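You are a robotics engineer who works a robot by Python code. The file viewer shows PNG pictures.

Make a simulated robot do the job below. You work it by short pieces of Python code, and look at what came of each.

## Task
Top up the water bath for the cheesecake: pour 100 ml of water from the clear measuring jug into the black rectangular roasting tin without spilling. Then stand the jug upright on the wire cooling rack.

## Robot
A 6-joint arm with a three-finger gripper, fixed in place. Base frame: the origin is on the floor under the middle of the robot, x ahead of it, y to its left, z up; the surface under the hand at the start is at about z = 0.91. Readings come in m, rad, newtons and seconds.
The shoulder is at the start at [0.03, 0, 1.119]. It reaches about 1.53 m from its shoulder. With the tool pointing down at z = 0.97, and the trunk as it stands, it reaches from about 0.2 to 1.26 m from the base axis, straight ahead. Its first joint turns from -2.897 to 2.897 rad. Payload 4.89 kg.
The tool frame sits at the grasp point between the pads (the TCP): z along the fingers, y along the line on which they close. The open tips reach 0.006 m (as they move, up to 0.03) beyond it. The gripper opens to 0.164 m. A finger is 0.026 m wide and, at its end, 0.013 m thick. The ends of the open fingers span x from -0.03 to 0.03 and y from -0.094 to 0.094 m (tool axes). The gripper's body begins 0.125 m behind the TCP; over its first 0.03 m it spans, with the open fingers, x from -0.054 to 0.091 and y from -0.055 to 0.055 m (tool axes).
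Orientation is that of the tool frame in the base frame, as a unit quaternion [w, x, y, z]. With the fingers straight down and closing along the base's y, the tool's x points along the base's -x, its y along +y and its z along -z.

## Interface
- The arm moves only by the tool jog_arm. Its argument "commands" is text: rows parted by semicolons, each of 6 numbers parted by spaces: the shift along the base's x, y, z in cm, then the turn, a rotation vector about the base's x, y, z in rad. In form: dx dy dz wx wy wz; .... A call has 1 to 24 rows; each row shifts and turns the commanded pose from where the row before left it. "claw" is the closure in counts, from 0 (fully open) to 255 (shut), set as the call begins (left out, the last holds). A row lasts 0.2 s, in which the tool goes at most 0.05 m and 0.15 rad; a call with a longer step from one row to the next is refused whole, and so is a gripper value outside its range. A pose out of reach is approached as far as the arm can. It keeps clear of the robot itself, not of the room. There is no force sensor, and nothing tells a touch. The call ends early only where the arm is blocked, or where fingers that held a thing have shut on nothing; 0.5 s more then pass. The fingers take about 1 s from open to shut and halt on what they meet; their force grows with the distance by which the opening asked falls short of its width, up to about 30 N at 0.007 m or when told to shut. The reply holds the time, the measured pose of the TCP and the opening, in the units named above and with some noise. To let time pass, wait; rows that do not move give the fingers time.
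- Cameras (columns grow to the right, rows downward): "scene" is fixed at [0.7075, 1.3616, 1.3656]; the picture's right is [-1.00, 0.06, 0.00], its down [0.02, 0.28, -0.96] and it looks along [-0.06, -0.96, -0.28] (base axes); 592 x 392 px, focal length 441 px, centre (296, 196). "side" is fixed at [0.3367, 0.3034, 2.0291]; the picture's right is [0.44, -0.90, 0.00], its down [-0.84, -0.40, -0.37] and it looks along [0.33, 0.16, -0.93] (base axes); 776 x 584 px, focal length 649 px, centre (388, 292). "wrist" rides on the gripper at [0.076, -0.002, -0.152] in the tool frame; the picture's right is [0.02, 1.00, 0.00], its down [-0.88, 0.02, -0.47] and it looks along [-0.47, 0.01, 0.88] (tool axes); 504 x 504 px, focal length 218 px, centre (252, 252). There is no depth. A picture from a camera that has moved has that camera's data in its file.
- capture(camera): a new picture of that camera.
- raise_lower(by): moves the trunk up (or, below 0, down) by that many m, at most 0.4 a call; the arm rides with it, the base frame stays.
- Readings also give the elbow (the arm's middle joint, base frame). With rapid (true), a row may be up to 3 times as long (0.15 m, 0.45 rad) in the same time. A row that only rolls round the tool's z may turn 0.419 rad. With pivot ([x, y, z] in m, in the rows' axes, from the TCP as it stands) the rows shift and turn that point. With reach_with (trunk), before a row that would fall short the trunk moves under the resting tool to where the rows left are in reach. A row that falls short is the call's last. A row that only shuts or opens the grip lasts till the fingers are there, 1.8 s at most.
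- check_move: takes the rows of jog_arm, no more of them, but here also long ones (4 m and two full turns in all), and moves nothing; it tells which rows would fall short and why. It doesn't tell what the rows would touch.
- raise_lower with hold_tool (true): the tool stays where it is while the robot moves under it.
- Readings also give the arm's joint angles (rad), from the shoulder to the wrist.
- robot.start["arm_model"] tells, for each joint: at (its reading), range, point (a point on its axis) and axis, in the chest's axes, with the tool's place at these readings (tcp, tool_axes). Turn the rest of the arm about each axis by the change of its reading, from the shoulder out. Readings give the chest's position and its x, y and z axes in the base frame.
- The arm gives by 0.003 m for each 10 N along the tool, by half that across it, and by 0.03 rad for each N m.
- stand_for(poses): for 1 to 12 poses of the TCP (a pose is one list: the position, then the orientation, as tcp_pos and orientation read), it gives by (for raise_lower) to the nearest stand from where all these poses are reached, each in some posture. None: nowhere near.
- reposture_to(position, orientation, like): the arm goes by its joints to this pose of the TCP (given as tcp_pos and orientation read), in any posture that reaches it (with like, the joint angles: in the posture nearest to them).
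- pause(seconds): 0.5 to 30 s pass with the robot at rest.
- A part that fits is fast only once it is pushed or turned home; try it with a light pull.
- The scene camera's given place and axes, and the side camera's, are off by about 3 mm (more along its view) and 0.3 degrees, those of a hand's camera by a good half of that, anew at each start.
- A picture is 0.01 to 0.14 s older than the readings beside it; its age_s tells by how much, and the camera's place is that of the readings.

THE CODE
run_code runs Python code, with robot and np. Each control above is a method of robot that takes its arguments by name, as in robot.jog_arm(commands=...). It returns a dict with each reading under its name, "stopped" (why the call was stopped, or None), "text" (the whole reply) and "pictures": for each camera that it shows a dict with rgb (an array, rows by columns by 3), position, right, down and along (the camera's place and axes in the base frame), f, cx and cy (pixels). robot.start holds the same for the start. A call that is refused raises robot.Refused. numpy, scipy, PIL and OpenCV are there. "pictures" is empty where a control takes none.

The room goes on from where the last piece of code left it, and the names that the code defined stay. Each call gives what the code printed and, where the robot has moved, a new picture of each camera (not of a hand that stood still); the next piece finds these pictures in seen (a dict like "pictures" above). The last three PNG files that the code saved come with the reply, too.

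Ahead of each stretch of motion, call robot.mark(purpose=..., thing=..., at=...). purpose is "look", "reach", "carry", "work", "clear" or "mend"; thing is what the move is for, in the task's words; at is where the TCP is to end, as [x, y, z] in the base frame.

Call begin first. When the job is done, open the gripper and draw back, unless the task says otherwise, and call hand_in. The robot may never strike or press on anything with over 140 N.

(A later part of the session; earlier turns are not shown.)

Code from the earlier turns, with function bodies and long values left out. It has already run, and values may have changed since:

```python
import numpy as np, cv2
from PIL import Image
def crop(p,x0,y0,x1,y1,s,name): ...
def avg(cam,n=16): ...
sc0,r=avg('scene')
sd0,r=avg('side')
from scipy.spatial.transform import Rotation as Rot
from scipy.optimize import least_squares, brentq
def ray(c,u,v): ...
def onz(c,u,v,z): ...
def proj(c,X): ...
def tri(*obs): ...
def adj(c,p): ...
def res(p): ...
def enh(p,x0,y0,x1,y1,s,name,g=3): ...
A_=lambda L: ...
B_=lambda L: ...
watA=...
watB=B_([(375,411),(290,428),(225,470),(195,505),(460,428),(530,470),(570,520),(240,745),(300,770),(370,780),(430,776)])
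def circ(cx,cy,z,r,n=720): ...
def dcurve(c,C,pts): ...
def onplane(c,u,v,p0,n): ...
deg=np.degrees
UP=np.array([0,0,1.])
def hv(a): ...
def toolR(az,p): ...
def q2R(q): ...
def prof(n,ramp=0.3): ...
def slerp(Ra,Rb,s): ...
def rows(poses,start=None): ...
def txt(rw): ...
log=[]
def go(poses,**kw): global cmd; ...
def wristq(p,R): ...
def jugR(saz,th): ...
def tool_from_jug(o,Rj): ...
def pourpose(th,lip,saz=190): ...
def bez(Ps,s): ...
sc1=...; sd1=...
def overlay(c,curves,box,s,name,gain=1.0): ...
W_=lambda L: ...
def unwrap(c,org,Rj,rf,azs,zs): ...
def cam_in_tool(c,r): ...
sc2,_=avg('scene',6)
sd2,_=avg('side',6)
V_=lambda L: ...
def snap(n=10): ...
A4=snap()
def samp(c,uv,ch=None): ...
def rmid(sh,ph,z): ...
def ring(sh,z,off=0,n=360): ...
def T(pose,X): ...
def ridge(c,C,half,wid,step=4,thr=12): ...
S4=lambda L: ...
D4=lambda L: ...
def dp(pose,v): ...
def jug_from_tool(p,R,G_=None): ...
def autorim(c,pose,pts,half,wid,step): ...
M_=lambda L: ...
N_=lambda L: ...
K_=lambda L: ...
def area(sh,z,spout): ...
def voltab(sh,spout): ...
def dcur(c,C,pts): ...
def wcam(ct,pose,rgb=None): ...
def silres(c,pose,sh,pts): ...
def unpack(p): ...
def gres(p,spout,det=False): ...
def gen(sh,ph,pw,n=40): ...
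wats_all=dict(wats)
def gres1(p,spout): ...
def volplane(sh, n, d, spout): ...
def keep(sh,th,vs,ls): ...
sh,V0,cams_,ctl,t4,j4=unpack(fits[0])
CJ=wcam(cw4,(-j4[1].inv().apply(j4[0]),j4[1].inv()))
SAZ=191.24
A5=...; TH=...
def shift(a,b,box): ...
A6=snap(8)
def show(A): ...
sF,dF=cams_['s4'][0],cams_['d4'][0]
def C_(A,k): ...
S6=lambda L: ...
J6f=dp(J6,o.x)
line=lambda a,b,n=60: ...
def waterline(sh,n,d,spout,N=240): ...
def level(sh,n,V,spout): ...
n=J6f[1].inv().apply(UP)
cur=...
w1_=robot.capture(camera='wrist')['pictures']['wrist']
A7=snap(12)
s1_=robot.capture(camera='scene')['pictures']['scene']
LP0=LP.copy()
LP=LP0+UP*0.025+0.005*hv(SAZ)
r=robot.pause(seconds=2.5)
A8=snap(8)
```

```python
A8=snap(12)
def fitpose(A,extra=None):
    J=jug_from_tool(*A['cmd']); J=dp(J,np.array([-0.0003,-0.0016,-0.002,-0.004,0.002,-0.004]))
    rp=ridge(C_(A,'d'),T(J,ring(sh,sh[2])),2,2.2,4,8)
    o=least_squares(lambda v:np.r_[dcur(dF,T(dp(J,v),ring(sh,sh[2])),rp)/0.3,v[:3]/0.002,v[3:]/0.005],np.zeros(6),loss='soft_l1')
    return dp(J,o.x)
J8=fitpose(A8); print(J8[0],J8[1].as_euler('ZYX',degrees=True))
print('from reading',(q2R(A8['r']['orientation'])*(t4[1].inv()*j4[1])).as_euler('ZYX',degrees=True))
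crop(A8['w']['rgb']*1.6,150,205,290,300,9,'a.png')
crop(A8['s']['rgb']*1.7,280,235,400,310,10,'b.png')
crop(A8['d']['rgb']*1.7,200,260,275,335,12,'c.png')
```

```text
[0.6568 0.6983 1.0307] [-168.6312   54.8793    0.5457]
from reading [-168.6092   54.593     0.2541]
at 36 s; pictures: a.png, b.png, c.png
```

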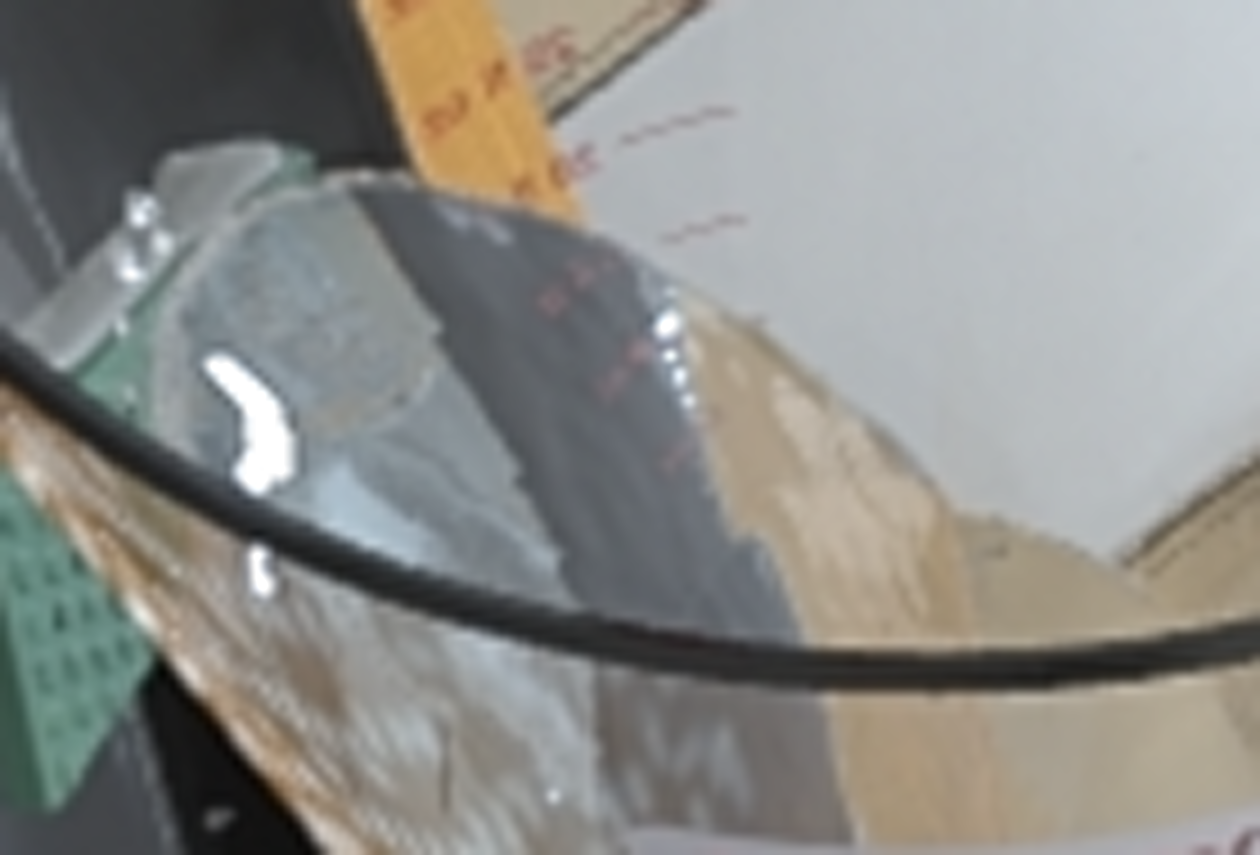

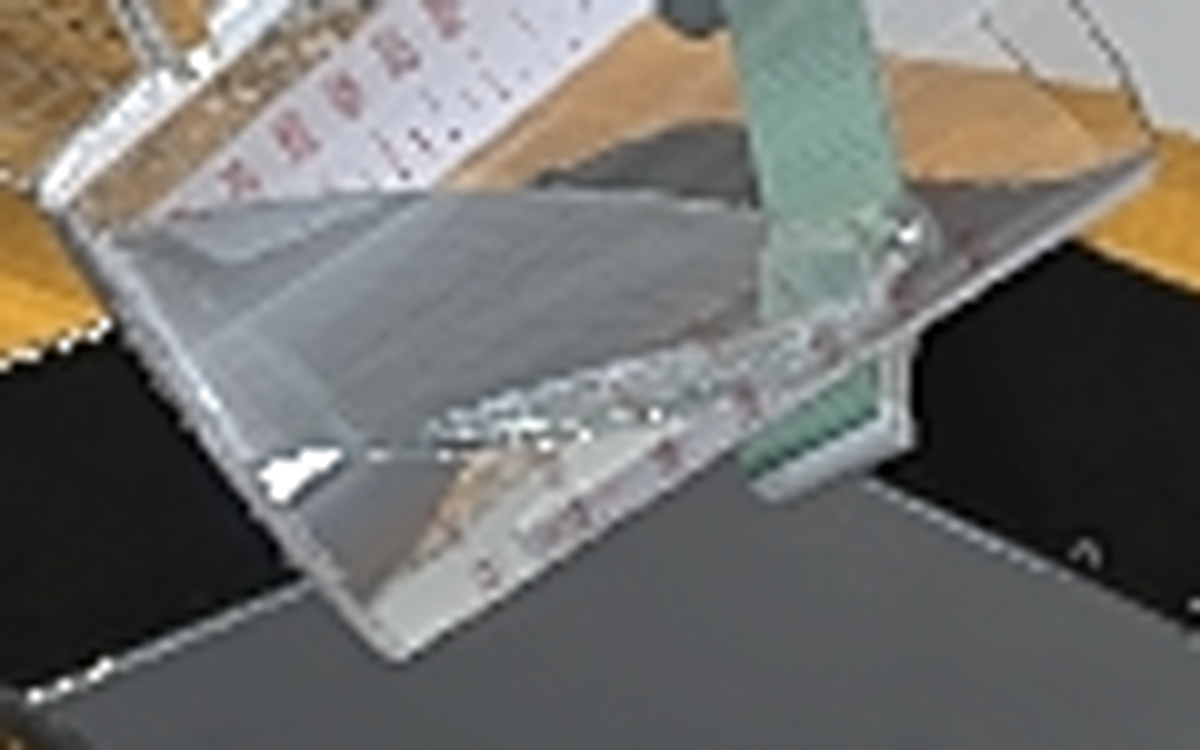

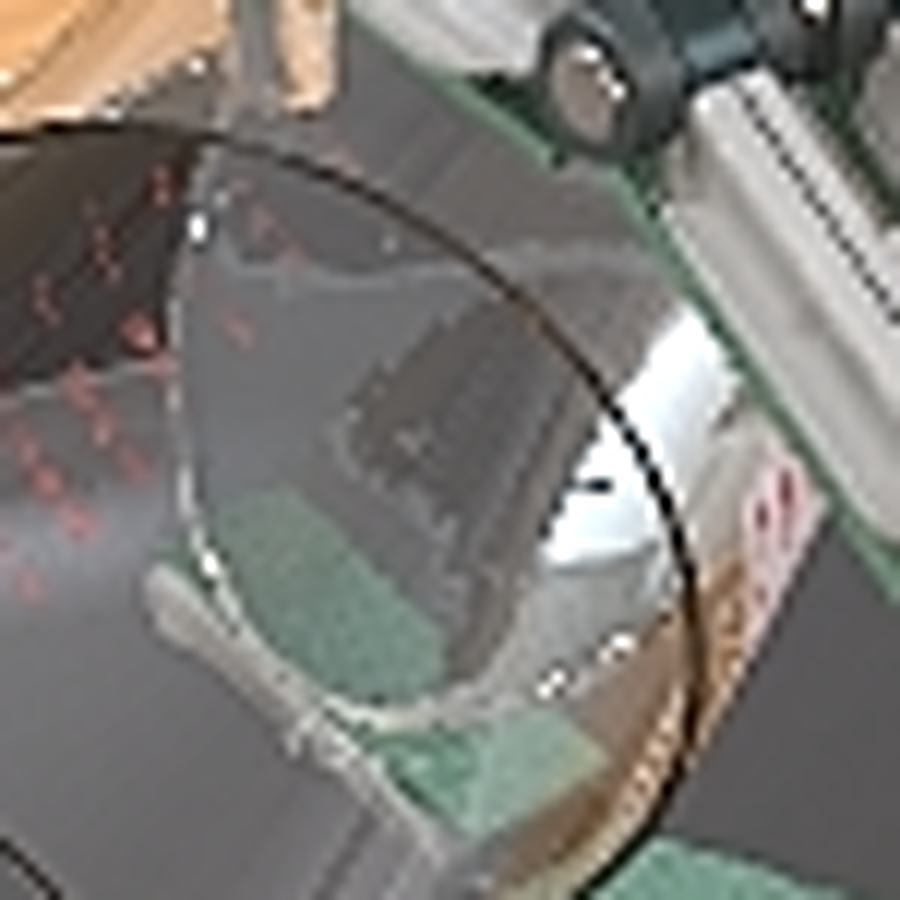

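```python
P_=lambda L,x,y,s:np.array(L,float)/s+[x,y]
w8=P_([(152,400),(160,320),(200,245),(260,197),(330,176),(390,174),(470,190),(540,212),(600,237),(700,295),(800,365),(880,435),(940,495)],150,205,9)
f8=P_([(962,570),(975,630),(992,740),(1002,800)],150,205,9)
s8=P_([(200,212),(300,196),(400,189),(550,187),(650,196),(750,214),(380,457),(520,445),(650,415)],280,235,10)
d8=P_([(192,200),(170,330),(172,420),(183,510),(218,600),(290,688),(370,729),(450,727),(552,692),(620,652)],200,260,12)
def fitplane(J,ob,free_tilt=0.02,inset=None,V=280,verbose=True):
    def r(p):
        n=J[1].inv().apply(Rot.from_rotvec([p[1],p[2],0]).apply(UP)); s=sh.copy(); s[6]+=2*p[3]
        C=T(J,waterline(s,n,p[0],0,360))
        return np.r_[np.concatenate([dcur(c,C,pts)/w for c,pts,w in ob]),p[1:3]/free_tilt,(p[3]-(inset or 0))/(1e-6 if inset is not None else 0.01)]
    n=J[1].inv().apply(UP); o=least_squares(r,[level(sh,n,V,0),0,0,inset or 0],x_scale=[1e-3,1e-2,1e-2,1e-3],loss='soft_l1'); p=o.x
    n=J[1].inv().apply(Rot.from_rotvec([p[1],p[2],0]).apply(UP))
    lipc=np.array([sh[1]-sh[6]/2,0,sh[2]]); lips=lipc+[sh[3],0,0]
    print('V frustum %.1f  V spout %.1f  tilt of plane in jug %.2f slosh'%(volplane(sh,n,p[0],0),volplane(sh,n,p[0],1),deg(np.arccos(n[2]))),deg(p[1:3]),'inset %.2f'%(p[3]*1e3),'freeboard circle %.1f spout %.1f'%((n@lipc-p[0])*1e3,(n@lips-p[0])*1e3),'cost %.1f'%o.cost)
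    if verbose: print(np.round(o.fun,1))
    return n,p[0]
cw=wcam(CJ,J8)
ob=[(cw,w8,0.4),(cw,f8,0.6),(sF,s8,0.6),(dF,d8,0.6)]
fitplane(J8,ob); fitplane(J8,ob,0.002); fitplane(J8,ob,0.02,0.0); fitplane(J8,ob[:2],0.02)
print('start, on the table')
jt=cams_['w2'][1]
w1n=N_([(300,662),(360,692),(430,712),(770,700),(830,680)])
ob0=[(cams_['w2'][0],wats_all['w2'],0.3),(cams_['sd0'][0],watB,0.6),(cams_['s0'][0],watA,0.6),(cams_['w1'][0],np.r_[wats_all['w1'],w1n],0.6)]
fitplane(jt,ob0,0.0005,V=305); fitplane(jt,ob0[:1],0.0005,V=305);fitplane(jt,ob0[1:],0.0005,V=305);
```

```text
V frustum 235.0  V spout 250.4  tilt of plane in jug 54.77 slosh [0.9157 0.0594] inset -0.58 freeboard circle 23.4 spout 14.3 cost 4.8
[ 0.9  0.1 -1.5 -1.  -0.1  0.4 -0.   0.3  0.6  0.1  0.4  0.1 -0.1 -0.7 -0.1 -0.3 -0.3 -0.2  0.5  0.5  0.6  0.2 -0.2 -0.3  0.2 -0.8 -0.2  0.3  0.1
  0.5  0.3  0.6  1.1  0.2 -0.7 -1.   0.8  0.1 -0.1]
V frustum 238.5  V spout 254.2  tilt of plane in jug 54.81 slosh [0.4238 0.0048] inset -0.43 freeboard circle 23.0 spout 13.9 cost 9.6
[ 0.7 -0.2 -1.8 -1.1 -0.   0.7  0.4  0.7  1.   0.6  0.8  0.4  0.2 -0.6 -0.2 -0.7 -0.8 -0.7 -0.2 -0.2 -0.1 -0.5 -0.9 -0.3  0.2 -0.7 -0.   0.5  0.2
  0.6  0.4  0.4  0.8 -0.1 -1.  -1.2  3.7  0.  -0. ]
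V frustum 238.8  V spout 254.8  tilt of plane in jug 55.08 slosh [0.8128 0.3553] inset -0.00 freeboard circle 22.4 spout 13.3 cost 6.8
[ 2.5  1.2 -1.  -1.2 -0.5  0.1 -0.3  0.1  0.5  0.2  0.7  0.5  0.4 -0.7 -0.2 -0.4 -0.4 -0.1  0.4  0.3  0.2 -0.3 -0.8  0.1  0.7 -0.2  0.1  0.6  0.3
  0.6  0.4  0.6  1.2  0.4 -0.4 -0.6  0.7  0.3 -0. ]
V frustum 230.6  V spout 245.7  tilt of plane in jug 54.64 slosh [ 1.273  -0.0126] inset -0.88 freeboard circle 24.1 spout 15.0 cost 2.0
[ 0.6  0.1 -1.1 -0.6  0.2  0.7  0.1  0.2  0.5 -0.1  0.1 -0.2 -0.4 -0.6  0.1  0.1  0.2  1.1 -0.  -0.1]
start, on the table
V frustum 303.0  V spout 305.0  tilt of plane in jug 0.01 slosh [ 0.0074 -0.0014] inset -0.43 freeboard circle 108.5 spout 108.5 cost 33.2
[-0.1  0.3  0.1  1.6  2.2  3.5  2.7  0.2 -2.5  0.3 -0.  -0.6 -0.6 -0.1 -0.4 -0.8  1.4  0.1 -1.  -1.2 -1.9 -0.6 -0.6 -0.7 -0.9 -0.7 -0.7 -3.2 -2.1
 -1.2 -1.5 -2.6 -2.6 -3.  -0.6 -2.  -1.5 -2.1 -2.2 -2.4  1.4  1.3  0.7  0.5  1.3  0.3 -0.  -0. ]
V frustum 333.8  V spout 336.3  tilt of plane in jug 0.00 slosh [0.0005 0.0004] inset 1.85 freeboard circle 105.0 spout 105.0 cost 3.4
[ 1.5  0.2 -1.3 -0.5 -0.1  1.3  1.  -0.4 -1.5  0.   0.   0.2]
V frustum 287.7  V spout 289.5  tilt of plane in jug 0.00 slosh [0.0039 0.0003] inset 0.22 freeboard circle 109.8 spout 109.8 cost 16.7
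[ 1.5  1.1  0.4  0.3  1.1  0.8  0.3  1.5  0.1 -1.  -1.2 -1.2 -0.8 -1.2 -1.3 -1.6 -1.4 -1.3 -3.2 -0.9 -0.  -0.3 -1.5 -1.4 -1.8  0.9 -0.4  0.1 -0.5
 -0.7 -0.8  1.4  1.2  0.5  0.4  1.2  0.1  0.   0. ]
at 36 s; pictures: none, as the robot has not moved
```

```python
def edgeprof(img,a,b,half=5):
    a=np.array(a,float);b=np.array(b,float);t=(b-a)/np.linalg.norm(b-a);n=np.array([-t[1],t[0]])
    s=np.arange(-half,half+.01,0.05); pts=a+(b-a)*np.linspace(0,1,300)[:,None]
    pr=samp(img,pts[:,None]+n*s[None,:,None]); return s,pr
def edgepos(img,a,b):
    s,pr=edgeprof(img,a,b); keep_=pr.max(1)<np.percentile(pr.max(1),80); p=pr[keep_].mean(0); lo,hi=p[:30].mean(),p[-30:].mean()
    q=(p-lo)/(hi-lo); i=np.argmax(q>0.5); return round(s[i-1]+0.05*(0.5-q[i-1])/(q[i]-q[i-1]),3),round(q.max(),2)
for nm,im in(('start',sc0),('sc1',sc1),('sc2',sc2),('A4',A4['s']),('A8',A8['s'])):
    print(nm,edgepos(im,(395,296.7),(470,333.1)),edgepos(im,(296,300),(308,294.8)))
for nm,im in(('start',sd0),('sd1',sd1),('sd2',sd2),('A4',A4['d']),('A8',A8['d'])):
    print(nm,edgepos(im,(153,425),(148.5,310)),edgepos(im,(151,300.3),(176,296.4)),edgepos(im,(303,276.6),(322,273.6)))
Image.fromarray(np.clip(128+4*(A8['d']['rgb']*sd0['rgb'][450:,50:350].mean()/A8['d']['rgb'][450:,50:350].mean()-sd0['rgb']),0,255).astype(np.uint8)).resize((1164,876)).save('a.png')
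Image.fromarray(np.clip(128+4*(A8['s']['rgb']*sc0['rgb'][320:,120:250].mean()/A8['s']['rgb'][320:,120:250].mean()-sc0['rgb']),0,255).astype(np.uint8)).resize((1184,784)).save('b.png')
tiles=[np.asarray(x['rgb'],float)[205:300,150:290]*1.6 for x in(A5['w'],A6['w'],w1_,A7['w'],A8['w'],A8['w'])]
crop(np.vstack([np.hstack(tiles[i:i+2]) for i in(0,2,4)]),0,0,280,285,4.5,'c.png')
```

```text
start (np.float64(-0.616), np.float64(1.1)) (np.float64(-0.915), np.float64(1.81))
sc1 (np.float64(-0.618), np.float64(1.1)) (np.float64(-0.909), np.float64(1.77))
sc2 (np.float64(-0.621), np.float64(1.1)) (np.float64(-0.892), np.float64(1.71))
A4 (np.float64(-0.621), np.float64(1.1)) (np.float64(-0.866), np.float64(1.62))
A8 (np.float64(-0.88), np.float64(1.17)) (np.float64(-1.076), np.float64(1.8))
start (np.float64(-0.338), np.float64(1.27)) (np.float64(-0.005), np.float64(1.27)) (np.float64(-0.592), np.float64(1.45))
sd1 (np.float64(-0.349), np.float64(1.26)) (np.float64(-0.004), np.float64(1.26)) (np.float64(-0.593), np.float64(1.45))
sd2 (np.float64(-0.348), np.float64(1.27)) (np.float64(-0.001), np.float64(1.27)) (np.float64(-0.596), np.float64(1.45))
A4 (np.float64(-0.343), np.float64(1.26)) (np.float64(-0.011), np.float64(1.29)) (np.float64(3.737), np.float64(1.68))
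A8 (np.float64(-0.536), np.float64(1.32)) (np.float64(-0.228), np.float64(1.34)) (np.float64(-0.736), np.float64(1.55))
at 36 s; pictures: a.png, b.png, c.png
```

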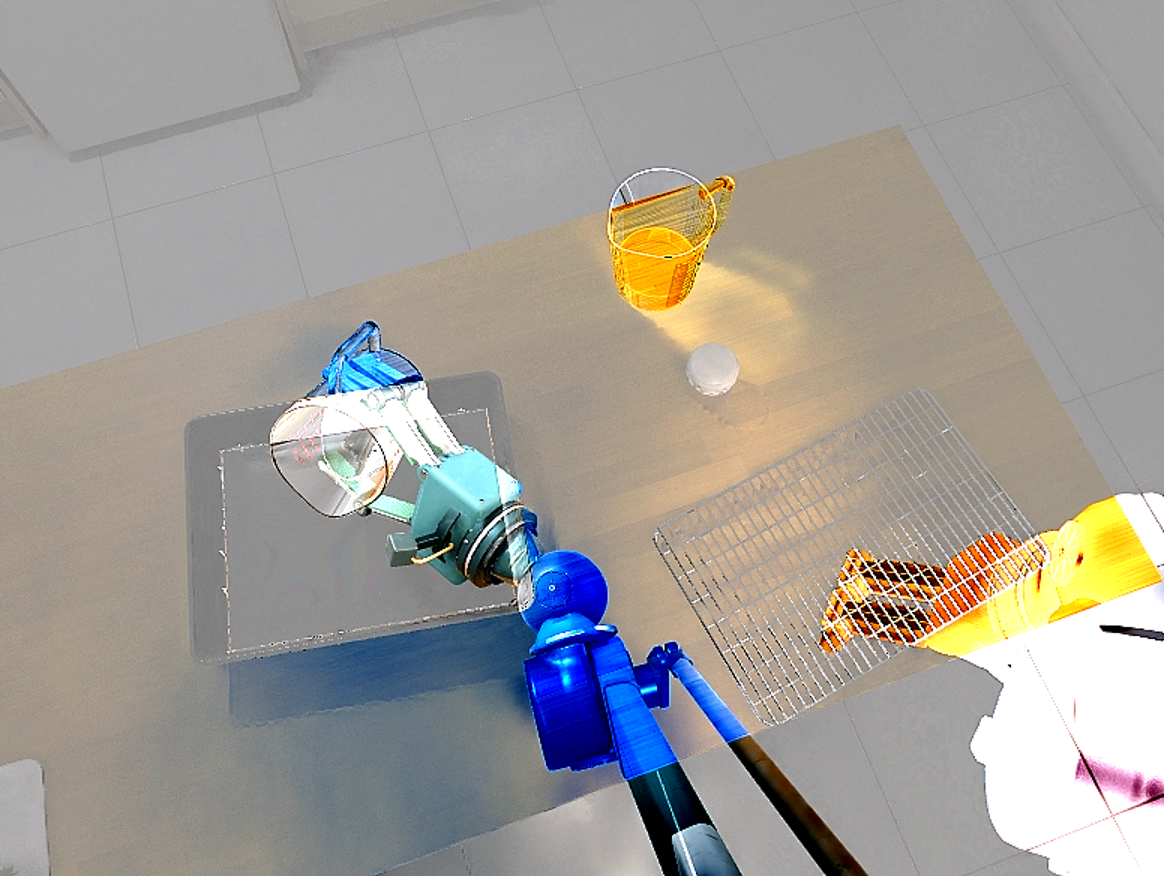

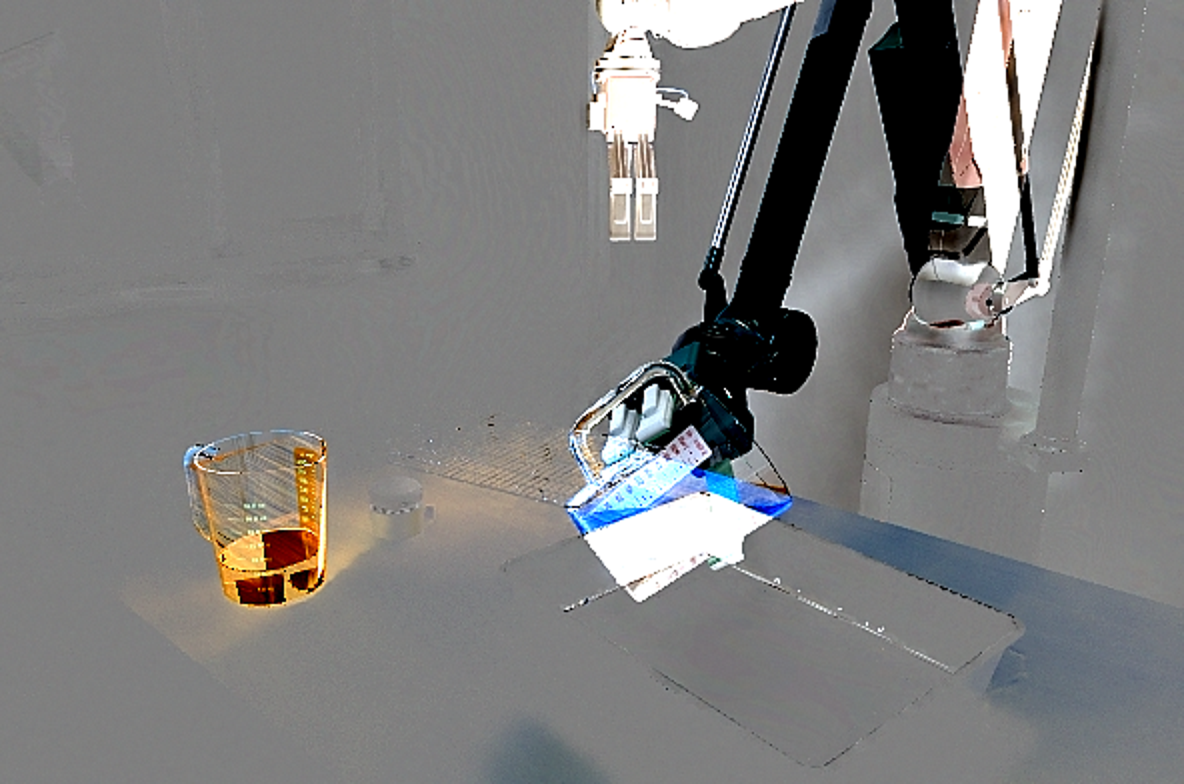

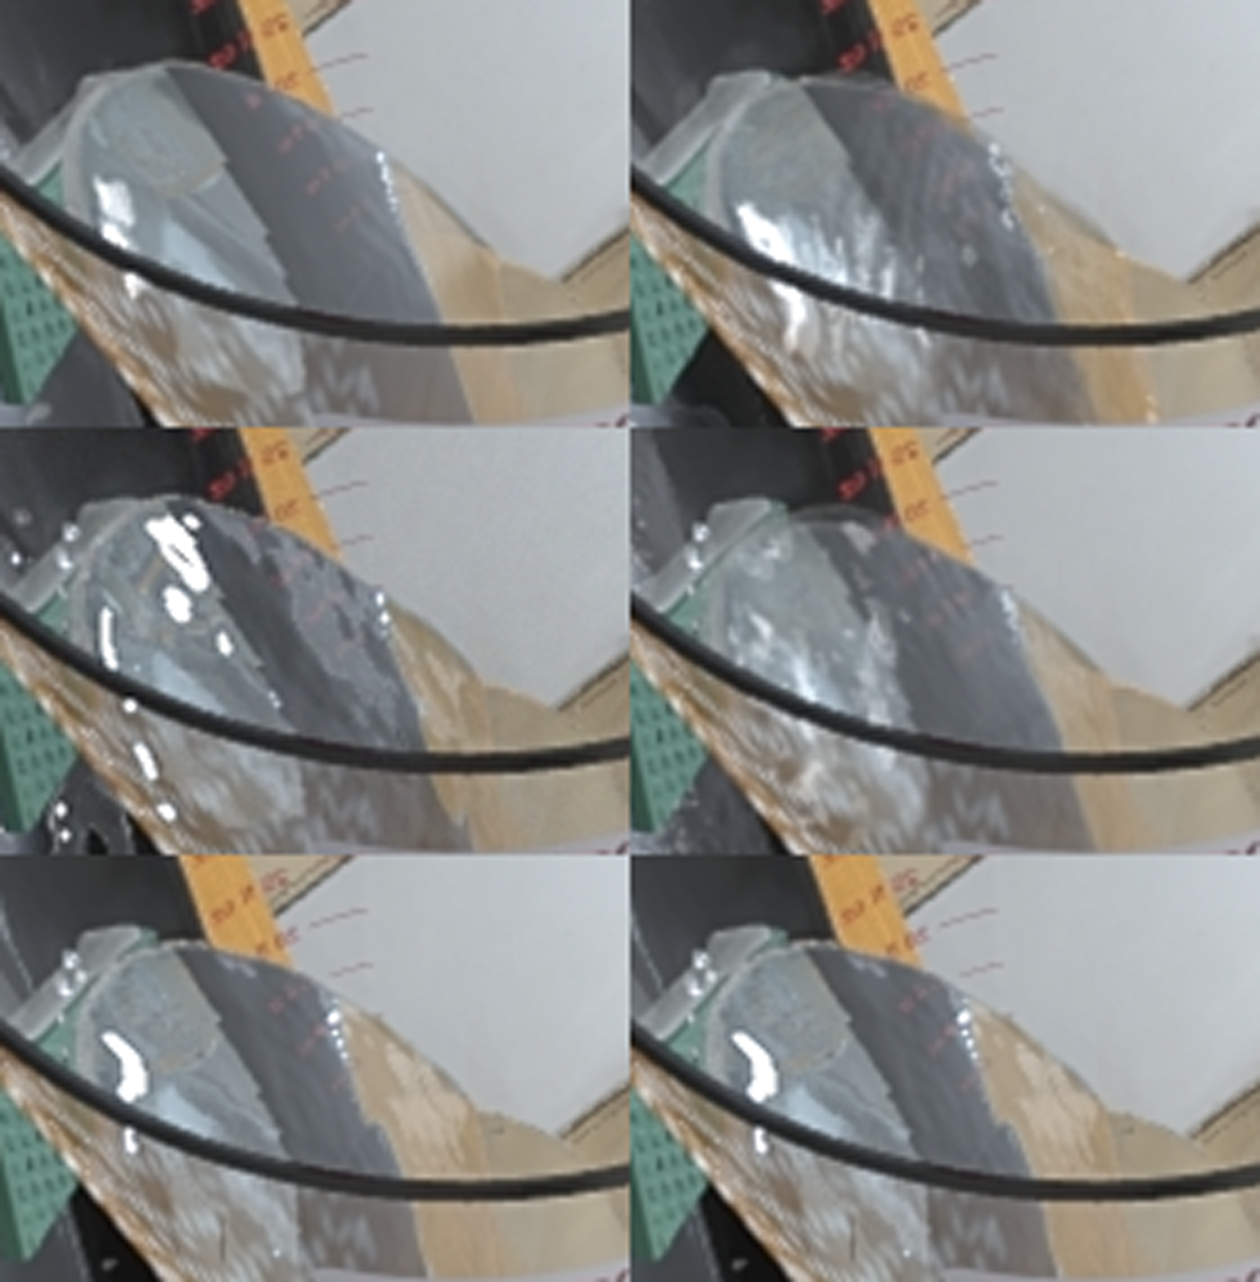

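```python
wc=np.array([onz(dF,u,v,0.9127) for u,v in[(325,273.3),(148,301),(153.5,435),(344.5,401.5)]]); print(wc,np.linalg.norm(wc-np.roll(wc,1,0),axis=1))
cen=wc.mean(0)
EDG=[('s',(395,296.7),(470,333.1)),('s',(296,300),(308,294.8)),('d',(153,425),(148.5,310)),('d',(151,300.3),(176,296.4)),('d',(303,276.6),(322,273.6)),('d',(325.5,278),(329,300))]
def sens(k,a,b):
    c={'s':sF,'d':dF}[k]; Pa,Pb=onz(c,*a,0.9127),onz(c,*b,0.9127); m=(Pa+Pb)/2; o=np.cross(Pb-Pa,UP); o/=np.linalg.norm(o); o*=np.sign(o@(m-cen))
    t=np.subtract(b,a)/np.linalg.norm(np.subtract(b,a)); n=np.array([-t[1],t[0]])
    return [(proj(c,m+0.001*UP)-proj(c,m))@n,(proj(c,m+0.001*o)-proj(c,m))@n]
SE=np.array([sens(*e) for e in EDG]); print(SE)
A0={'s':sc0,'d':sd0}
def tinshift(A): return np.array([edgepos(A[k],a,b)[0]-edgepos(A0[k],a,b)[0] for k,a,b in EDG])
d8_=tinshift(A8); print(d8_,np.linalg.lstsq(SE,d8_,rcond=None)[0])
# rim outer edge points -> wall slope
for u,v in[(110+54/4,230+400/4),(110+600/4,230+107/4),(110+945/4,230+400/4),(110+600/4,230+772/4)]:
    X=onz(dF,u,v,0.973)-cen; print(X@hv(125.2),X@hv(35.2))
import matplotlib; 
```

```text
[[0.7238 0.6153 0.9127]
 [0.5349 0.8818 0.9127]
 [0.3343 0.7388 0.9127]
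 [0.5248 0.4733 0.9127]] [0.2445 0.3266 0.2464 0.3268]
[[-0.4374 -0.2969]
 [-0.4024 -0.3006]
 [-0.186  -0.5763]
 [-0.2215 -0.499 ]
 [-0.2183 -0.4917]
 [ 0.0138 -0.5442]]
[-0.264 -0.161 -0.198 -0.223 -0.144 -0.073] [0.3997 0.1815]
0.18720138164067632 0.049338230386730984
-0.05469565174996095 0.1474514718157304
-0.1862639634048436 -0.013852365119000216
-0.026549116857762223 -0.14670795625178898
Traceback (most recent call last):
  File "code30", line 16, in <module>
    import matplotlib;
    ^^^^^^^^^^^^^^^^^
ModuleNotFoundError: No module named 'matplotlib'
at 36 s; pictures: none, as the robot has not moved
```

```python
crop(A5['w']['rgb']*1.6,150,205,290,300,9,'a.png')
crop(A5['s']['rgb']*1.7,280,245,400,320,10,'b.png')
crop(A5['d']['rgb']*1.7,200,260,275,335,12,'c.png')
```

```text
at 36 s; pictures: a.png, b.png, c.png
```

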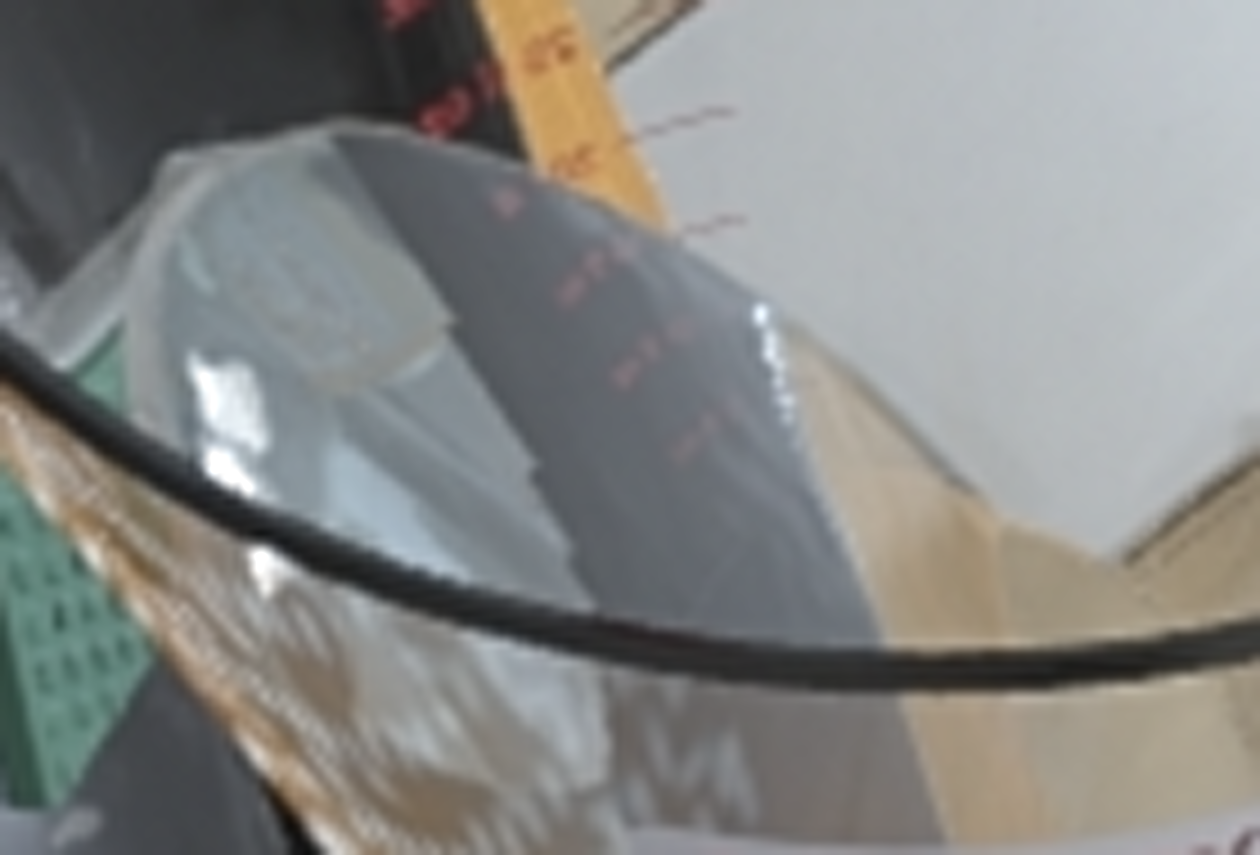

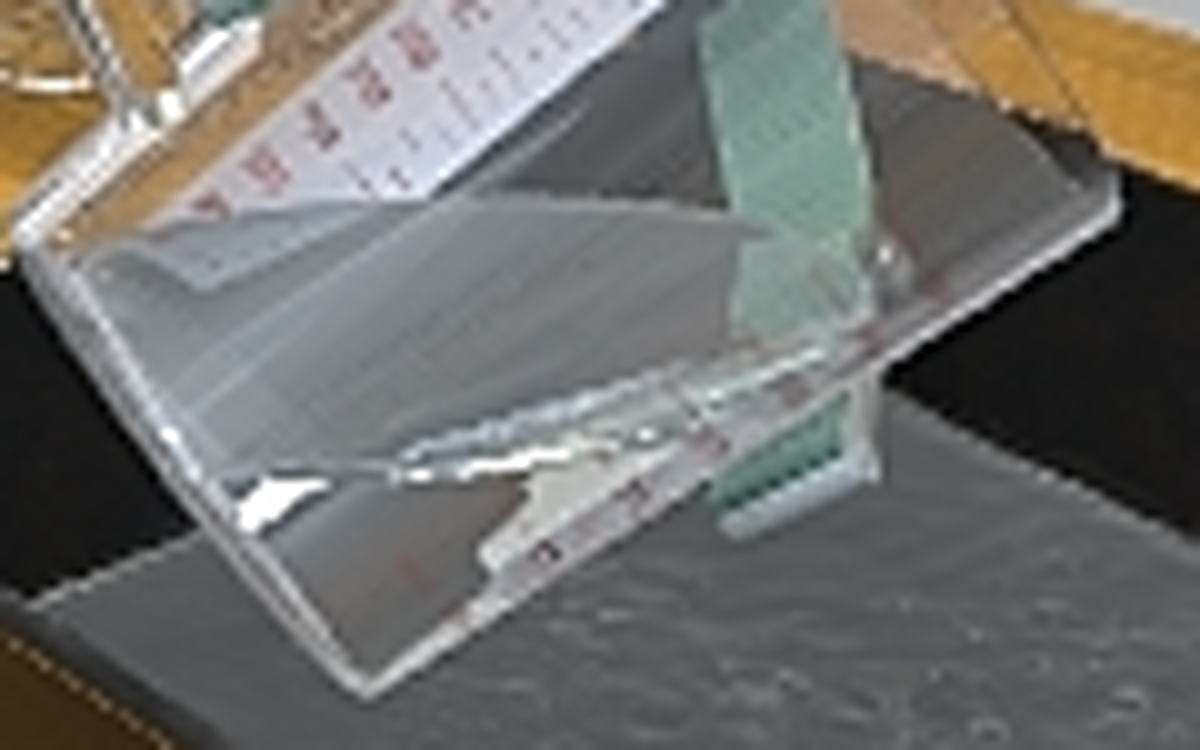

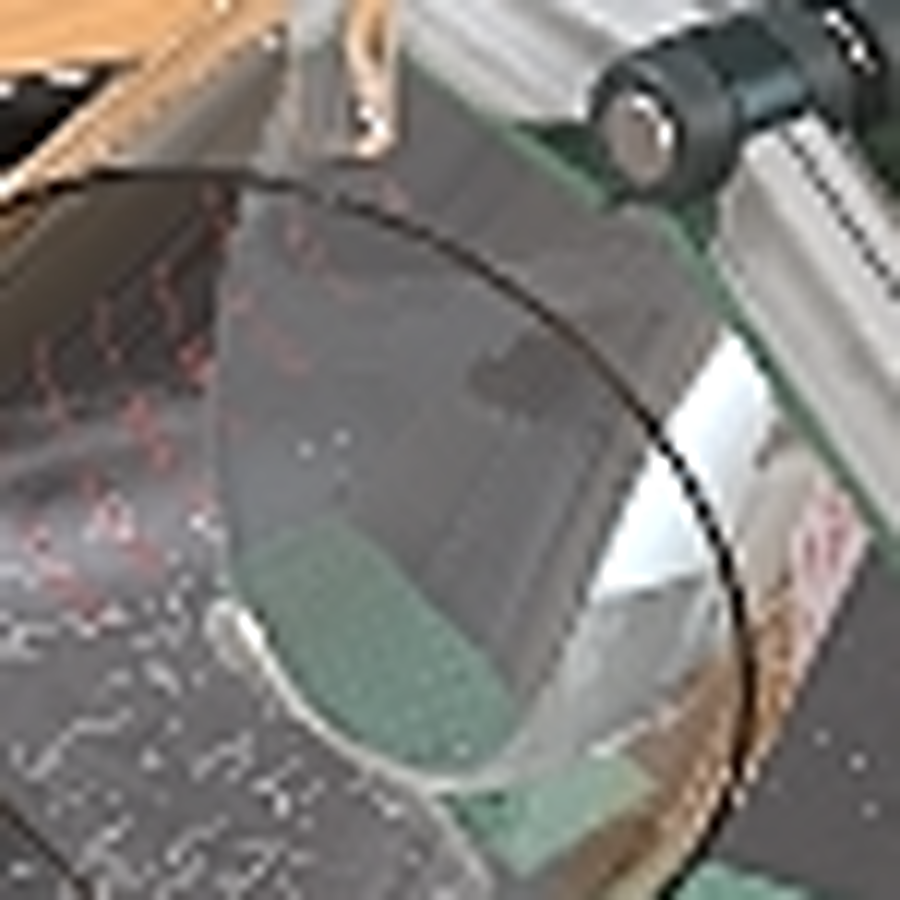

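```python
w5=P_([(128,390),(130,300),(160,225),(220,160),(290,126),(350,119),(420,129),(500,153),(580,188),(670,235),(770,300),(860,378),(940,456),(985,500)],150,205,9)
f5=P_([(1003,570),(1012,630)],150,205,9)
s5=P_([(200,224),(300,203),(400,196),(550,194),(650,204),(720,214),(370,472),(520,462),(650,435)],280,245,10)
d5=P_([(238,220),(215,330),(210,420),(219,540),(290,715),(350,765),(440,795),(520,787),(610,748)],200,260,12)
J5=fitpose(A5); print(J5[0],J5[1].as_euler('ZYX',degrees=True))
cw=wcam(CJ,J5); ob5=[(cw,w5,0.4),(cw,f5,0.6),(sF,s5,0.6),(dF,d5,0.6)]
fitplane(J5,ob5); fitplane(J5,ob5[:2]);
print('upright over the tin')
w4=K_([(105,320),(200,205),(280,153),(460,103),(540,102),(650,122),(750,165),(830,228),(900,325)])
s4=S4([(330,635),(380,606),(440,591),(560,584),(660,594),(750,622),(805,660),(815,700),(735,752),(660,770),(580,776),(500,770),(400,748),(335,712)])
d4=D4([(275,640),(290,565),(340,490),(420,437),(510,418),(580,428),(650,465)])
fitplane(j4,[(cams_['w4'][0],w4,0.4),(sF,s4,0.6),(dF,d4,0.6)],0.03,V=300);
```

```text
[0.6615 0.6987 1.0058] [-168.8046   54.8013    0.4906]
V frustum 280.8  V spout 298.6  tilt of plane in jug 54.28 slosh [ 1.0968 -0.3316] inset -0.22 freeboard circle 20.2 spout 11.2 cost 12.5
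[ 1.4 -0.3 -3.  -3.  -0.3  0.8  0.5  0.2 -0.2  0.3  1.   0.1 -0.   1.  -1.2 -1.5 -1.3  0.1  0.1  0.5  0.1  0.2 -0.7  0.1 -0.3 -0.3 -0.1 -0.4 -0.3
  1.   1.3  1.8  1.5  0.7  1.  -0.3 -0. ]
V frustum 261.3  V spout 277.8  tilt of plane in jug 54.19 slosh [ 2.6937 -0.1583] inset -1.10 freeboard circle 22.1 spout 13.1 cost 5.4
[ 0.8  0.1 -1.7 -1.5  0.7  1.4  0.7 -0.  -0.6 -0.3  0.4 -0.4 -0.4  0.7 -0.1  0.   2.4 -0.1 -0.1]
upright over the tin
V frustum 310.7  V spout 312.9  tilt of plane in jug 1.42 slosh [1.5597 0.5955] inset -0.36 freeboard circle 107.4 spout 107.3 cost 5.5
[ 0.3  0.2 -0.1 -0.6 -0.4  0.1  0.6  0.2 -1.  -0.2 -0.1 -0.3 -0.5 -0.1  0.3  1.4  2.1 -0.2 -0.2 -0.1 -0.3 -0.  -0.1 -1.6 -0.9 -0.   0.5  0.8  0.6
  0.1  0.9  0.3 -0. ]
at 36 s; pictures: none, as the robot has not moved
```

```python
def nn(im,s,name): Image.fromarray(cv2.resize(np.clip(im,0,255).astype(np.uint8),None,fx=s,fy=s,interpolation=cv2.INTER_NEAREST)).save(name)
nn(np.vstack([np.transpose(x['rgb'][298:438,142:160],(1,0,2))*3 for x in(sd0,A4['d'],A8['d'])]),9,'a.png')
nn(np.vstack([x['rgb'][288:340,380:480]*3 for x in(A4['s'],A8['s'])]),11,'b.png')
nn(np.vstack([np.hstack([x['rgb'][285:310,144:184],x['rgb'][267:292,292:332]])*3 for x in(sd0,A8['d'])]),14,'c.png')
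```

```text
at 36 s; pictures: a.png, b.png, c.png
```

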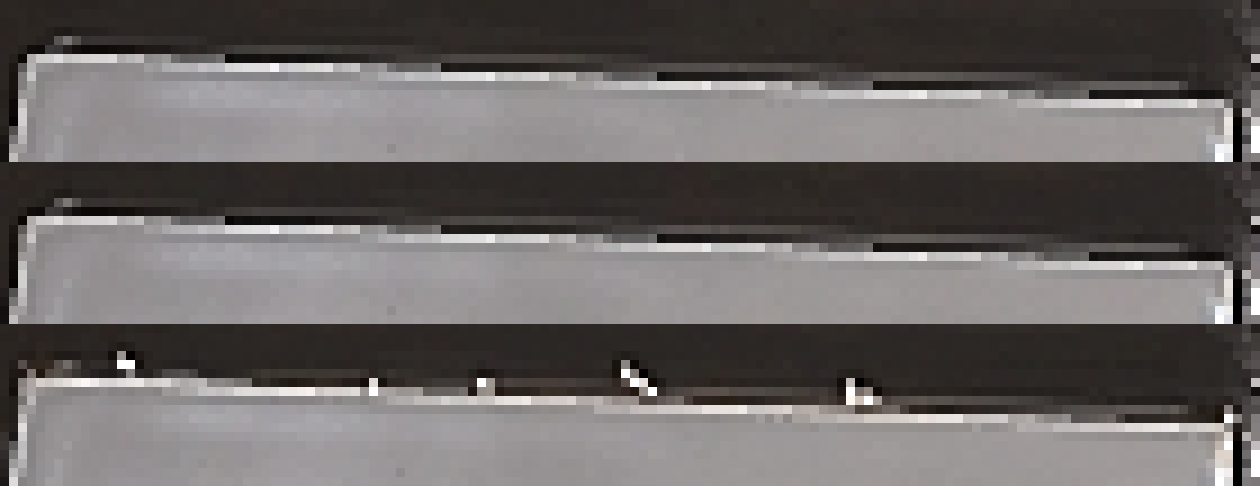

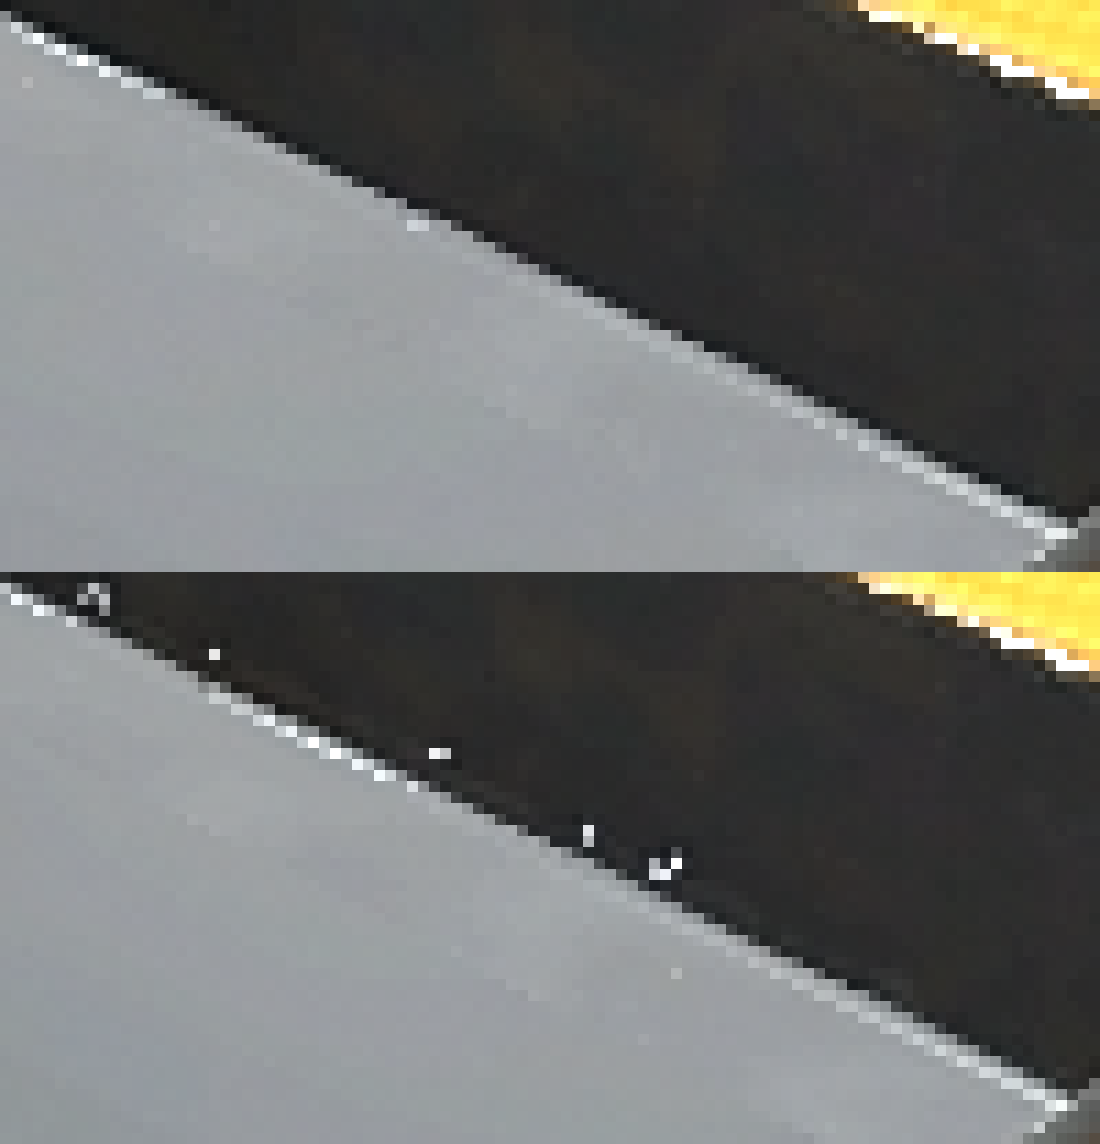

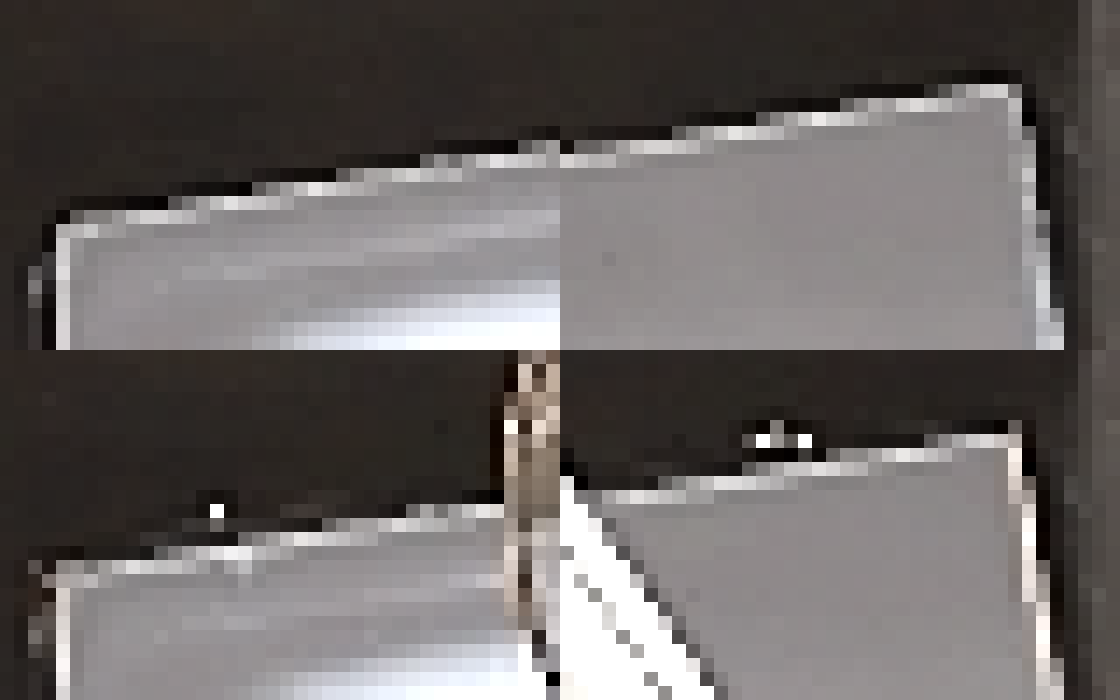

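```python
robot.mark(purpose='work',thing='pour 100 ml of water from the jug into the roasting tin',at=[float(v) for v in pourpose(66,LP,SAZ)[0]])
def tilt(to,n):
    global TH
    r=go([pourpose(TH+(to-TH)*s,LP,SAZ) for s in prof(n,0.5)]); TH=to; return r
def ripple(p):
    g=np.asarray(p['rgb'],float).mean(2)[305:350,365:410]; return (g-cv2.GaussianBlur(g,(0,0),4)).std()
base=ripple(robot.capture(camera='scene')['pictures']['scene']); print(base)
r=tilt(57,3); v=ripple(r['pictures']['scene']); print(v)
if v<base*1.3:
    r=tilt(61.5,6); print(ripple(r['pictures']['scene']))
A9=snap(4); show(A9)
```

```text
0.7327383101791073
t 36.3 stopped None pos [0.5869, 0.6897, 1.0861] err [0.0014 0.0001 0.0008] rot err deg [-0.2507  0.3104  0.179 ] w 0.1158 q [-0.698, 0.555, 0.0, 2.737, 1.372, 0.627, 0.75]
Traceback (most recent call last):
  File "code34", line 9, in <module>
    r=tilt(57,3); v=ripple(r['pictures']['scene']); print(v)
                           ~~~~~~~~~~~~~^^^^^^^^^
KeyError: 'scene'
at 36 s; pictures: scene, wrist, side
```

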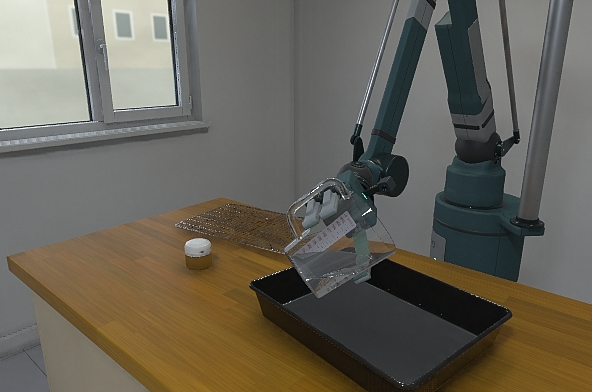

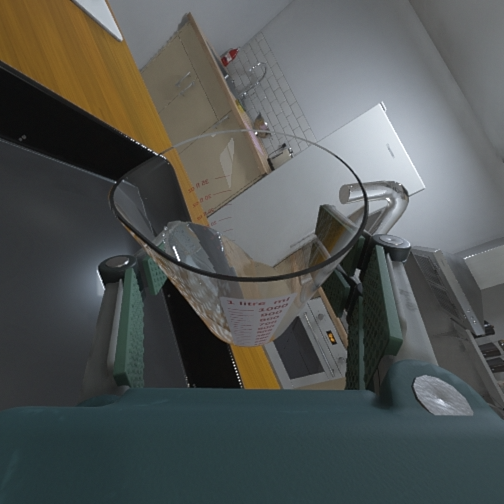

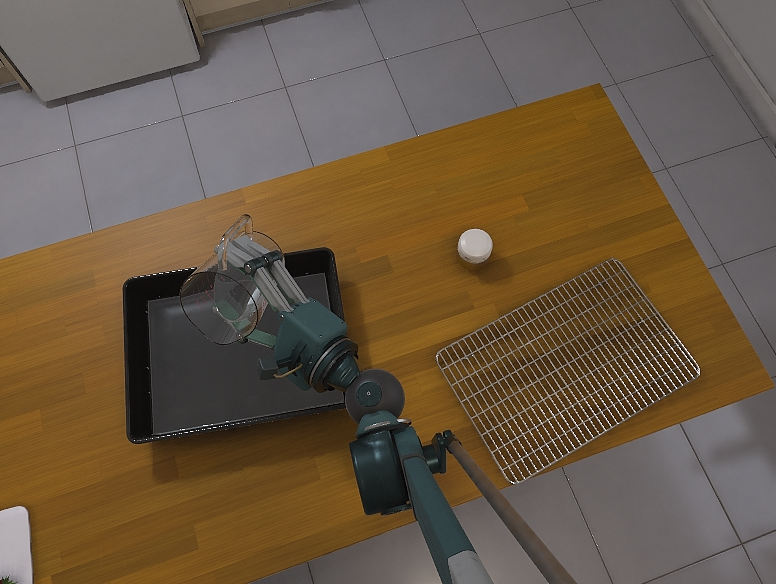

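```python
LP1=LP-UP*0.01
r=go([pourpose(57+6*s,LP+(LP1-LP)*s,SAZ) for s in prof(8,0.5)]); TH=63; LP=LP1
A9=snap(6); show(A9); print(tinshift(A9))
```

```text
t 39.3 stopped None pos [0.5825, 0.6896, 1.0857] err [0.0001 0.0006 0.0011] rot err deg [-0.069   0.0272  0.0122] w 0.1158 q [-0.705, 0.579, 0.0, 2.772, 1.456, 0.602, 0.588]
[-0.257 -0.16  -0.187 -0.197 -0.137 -0.076]
at 40 s; pictures: scene, wrist, side, a.png, b.png, c.png
```

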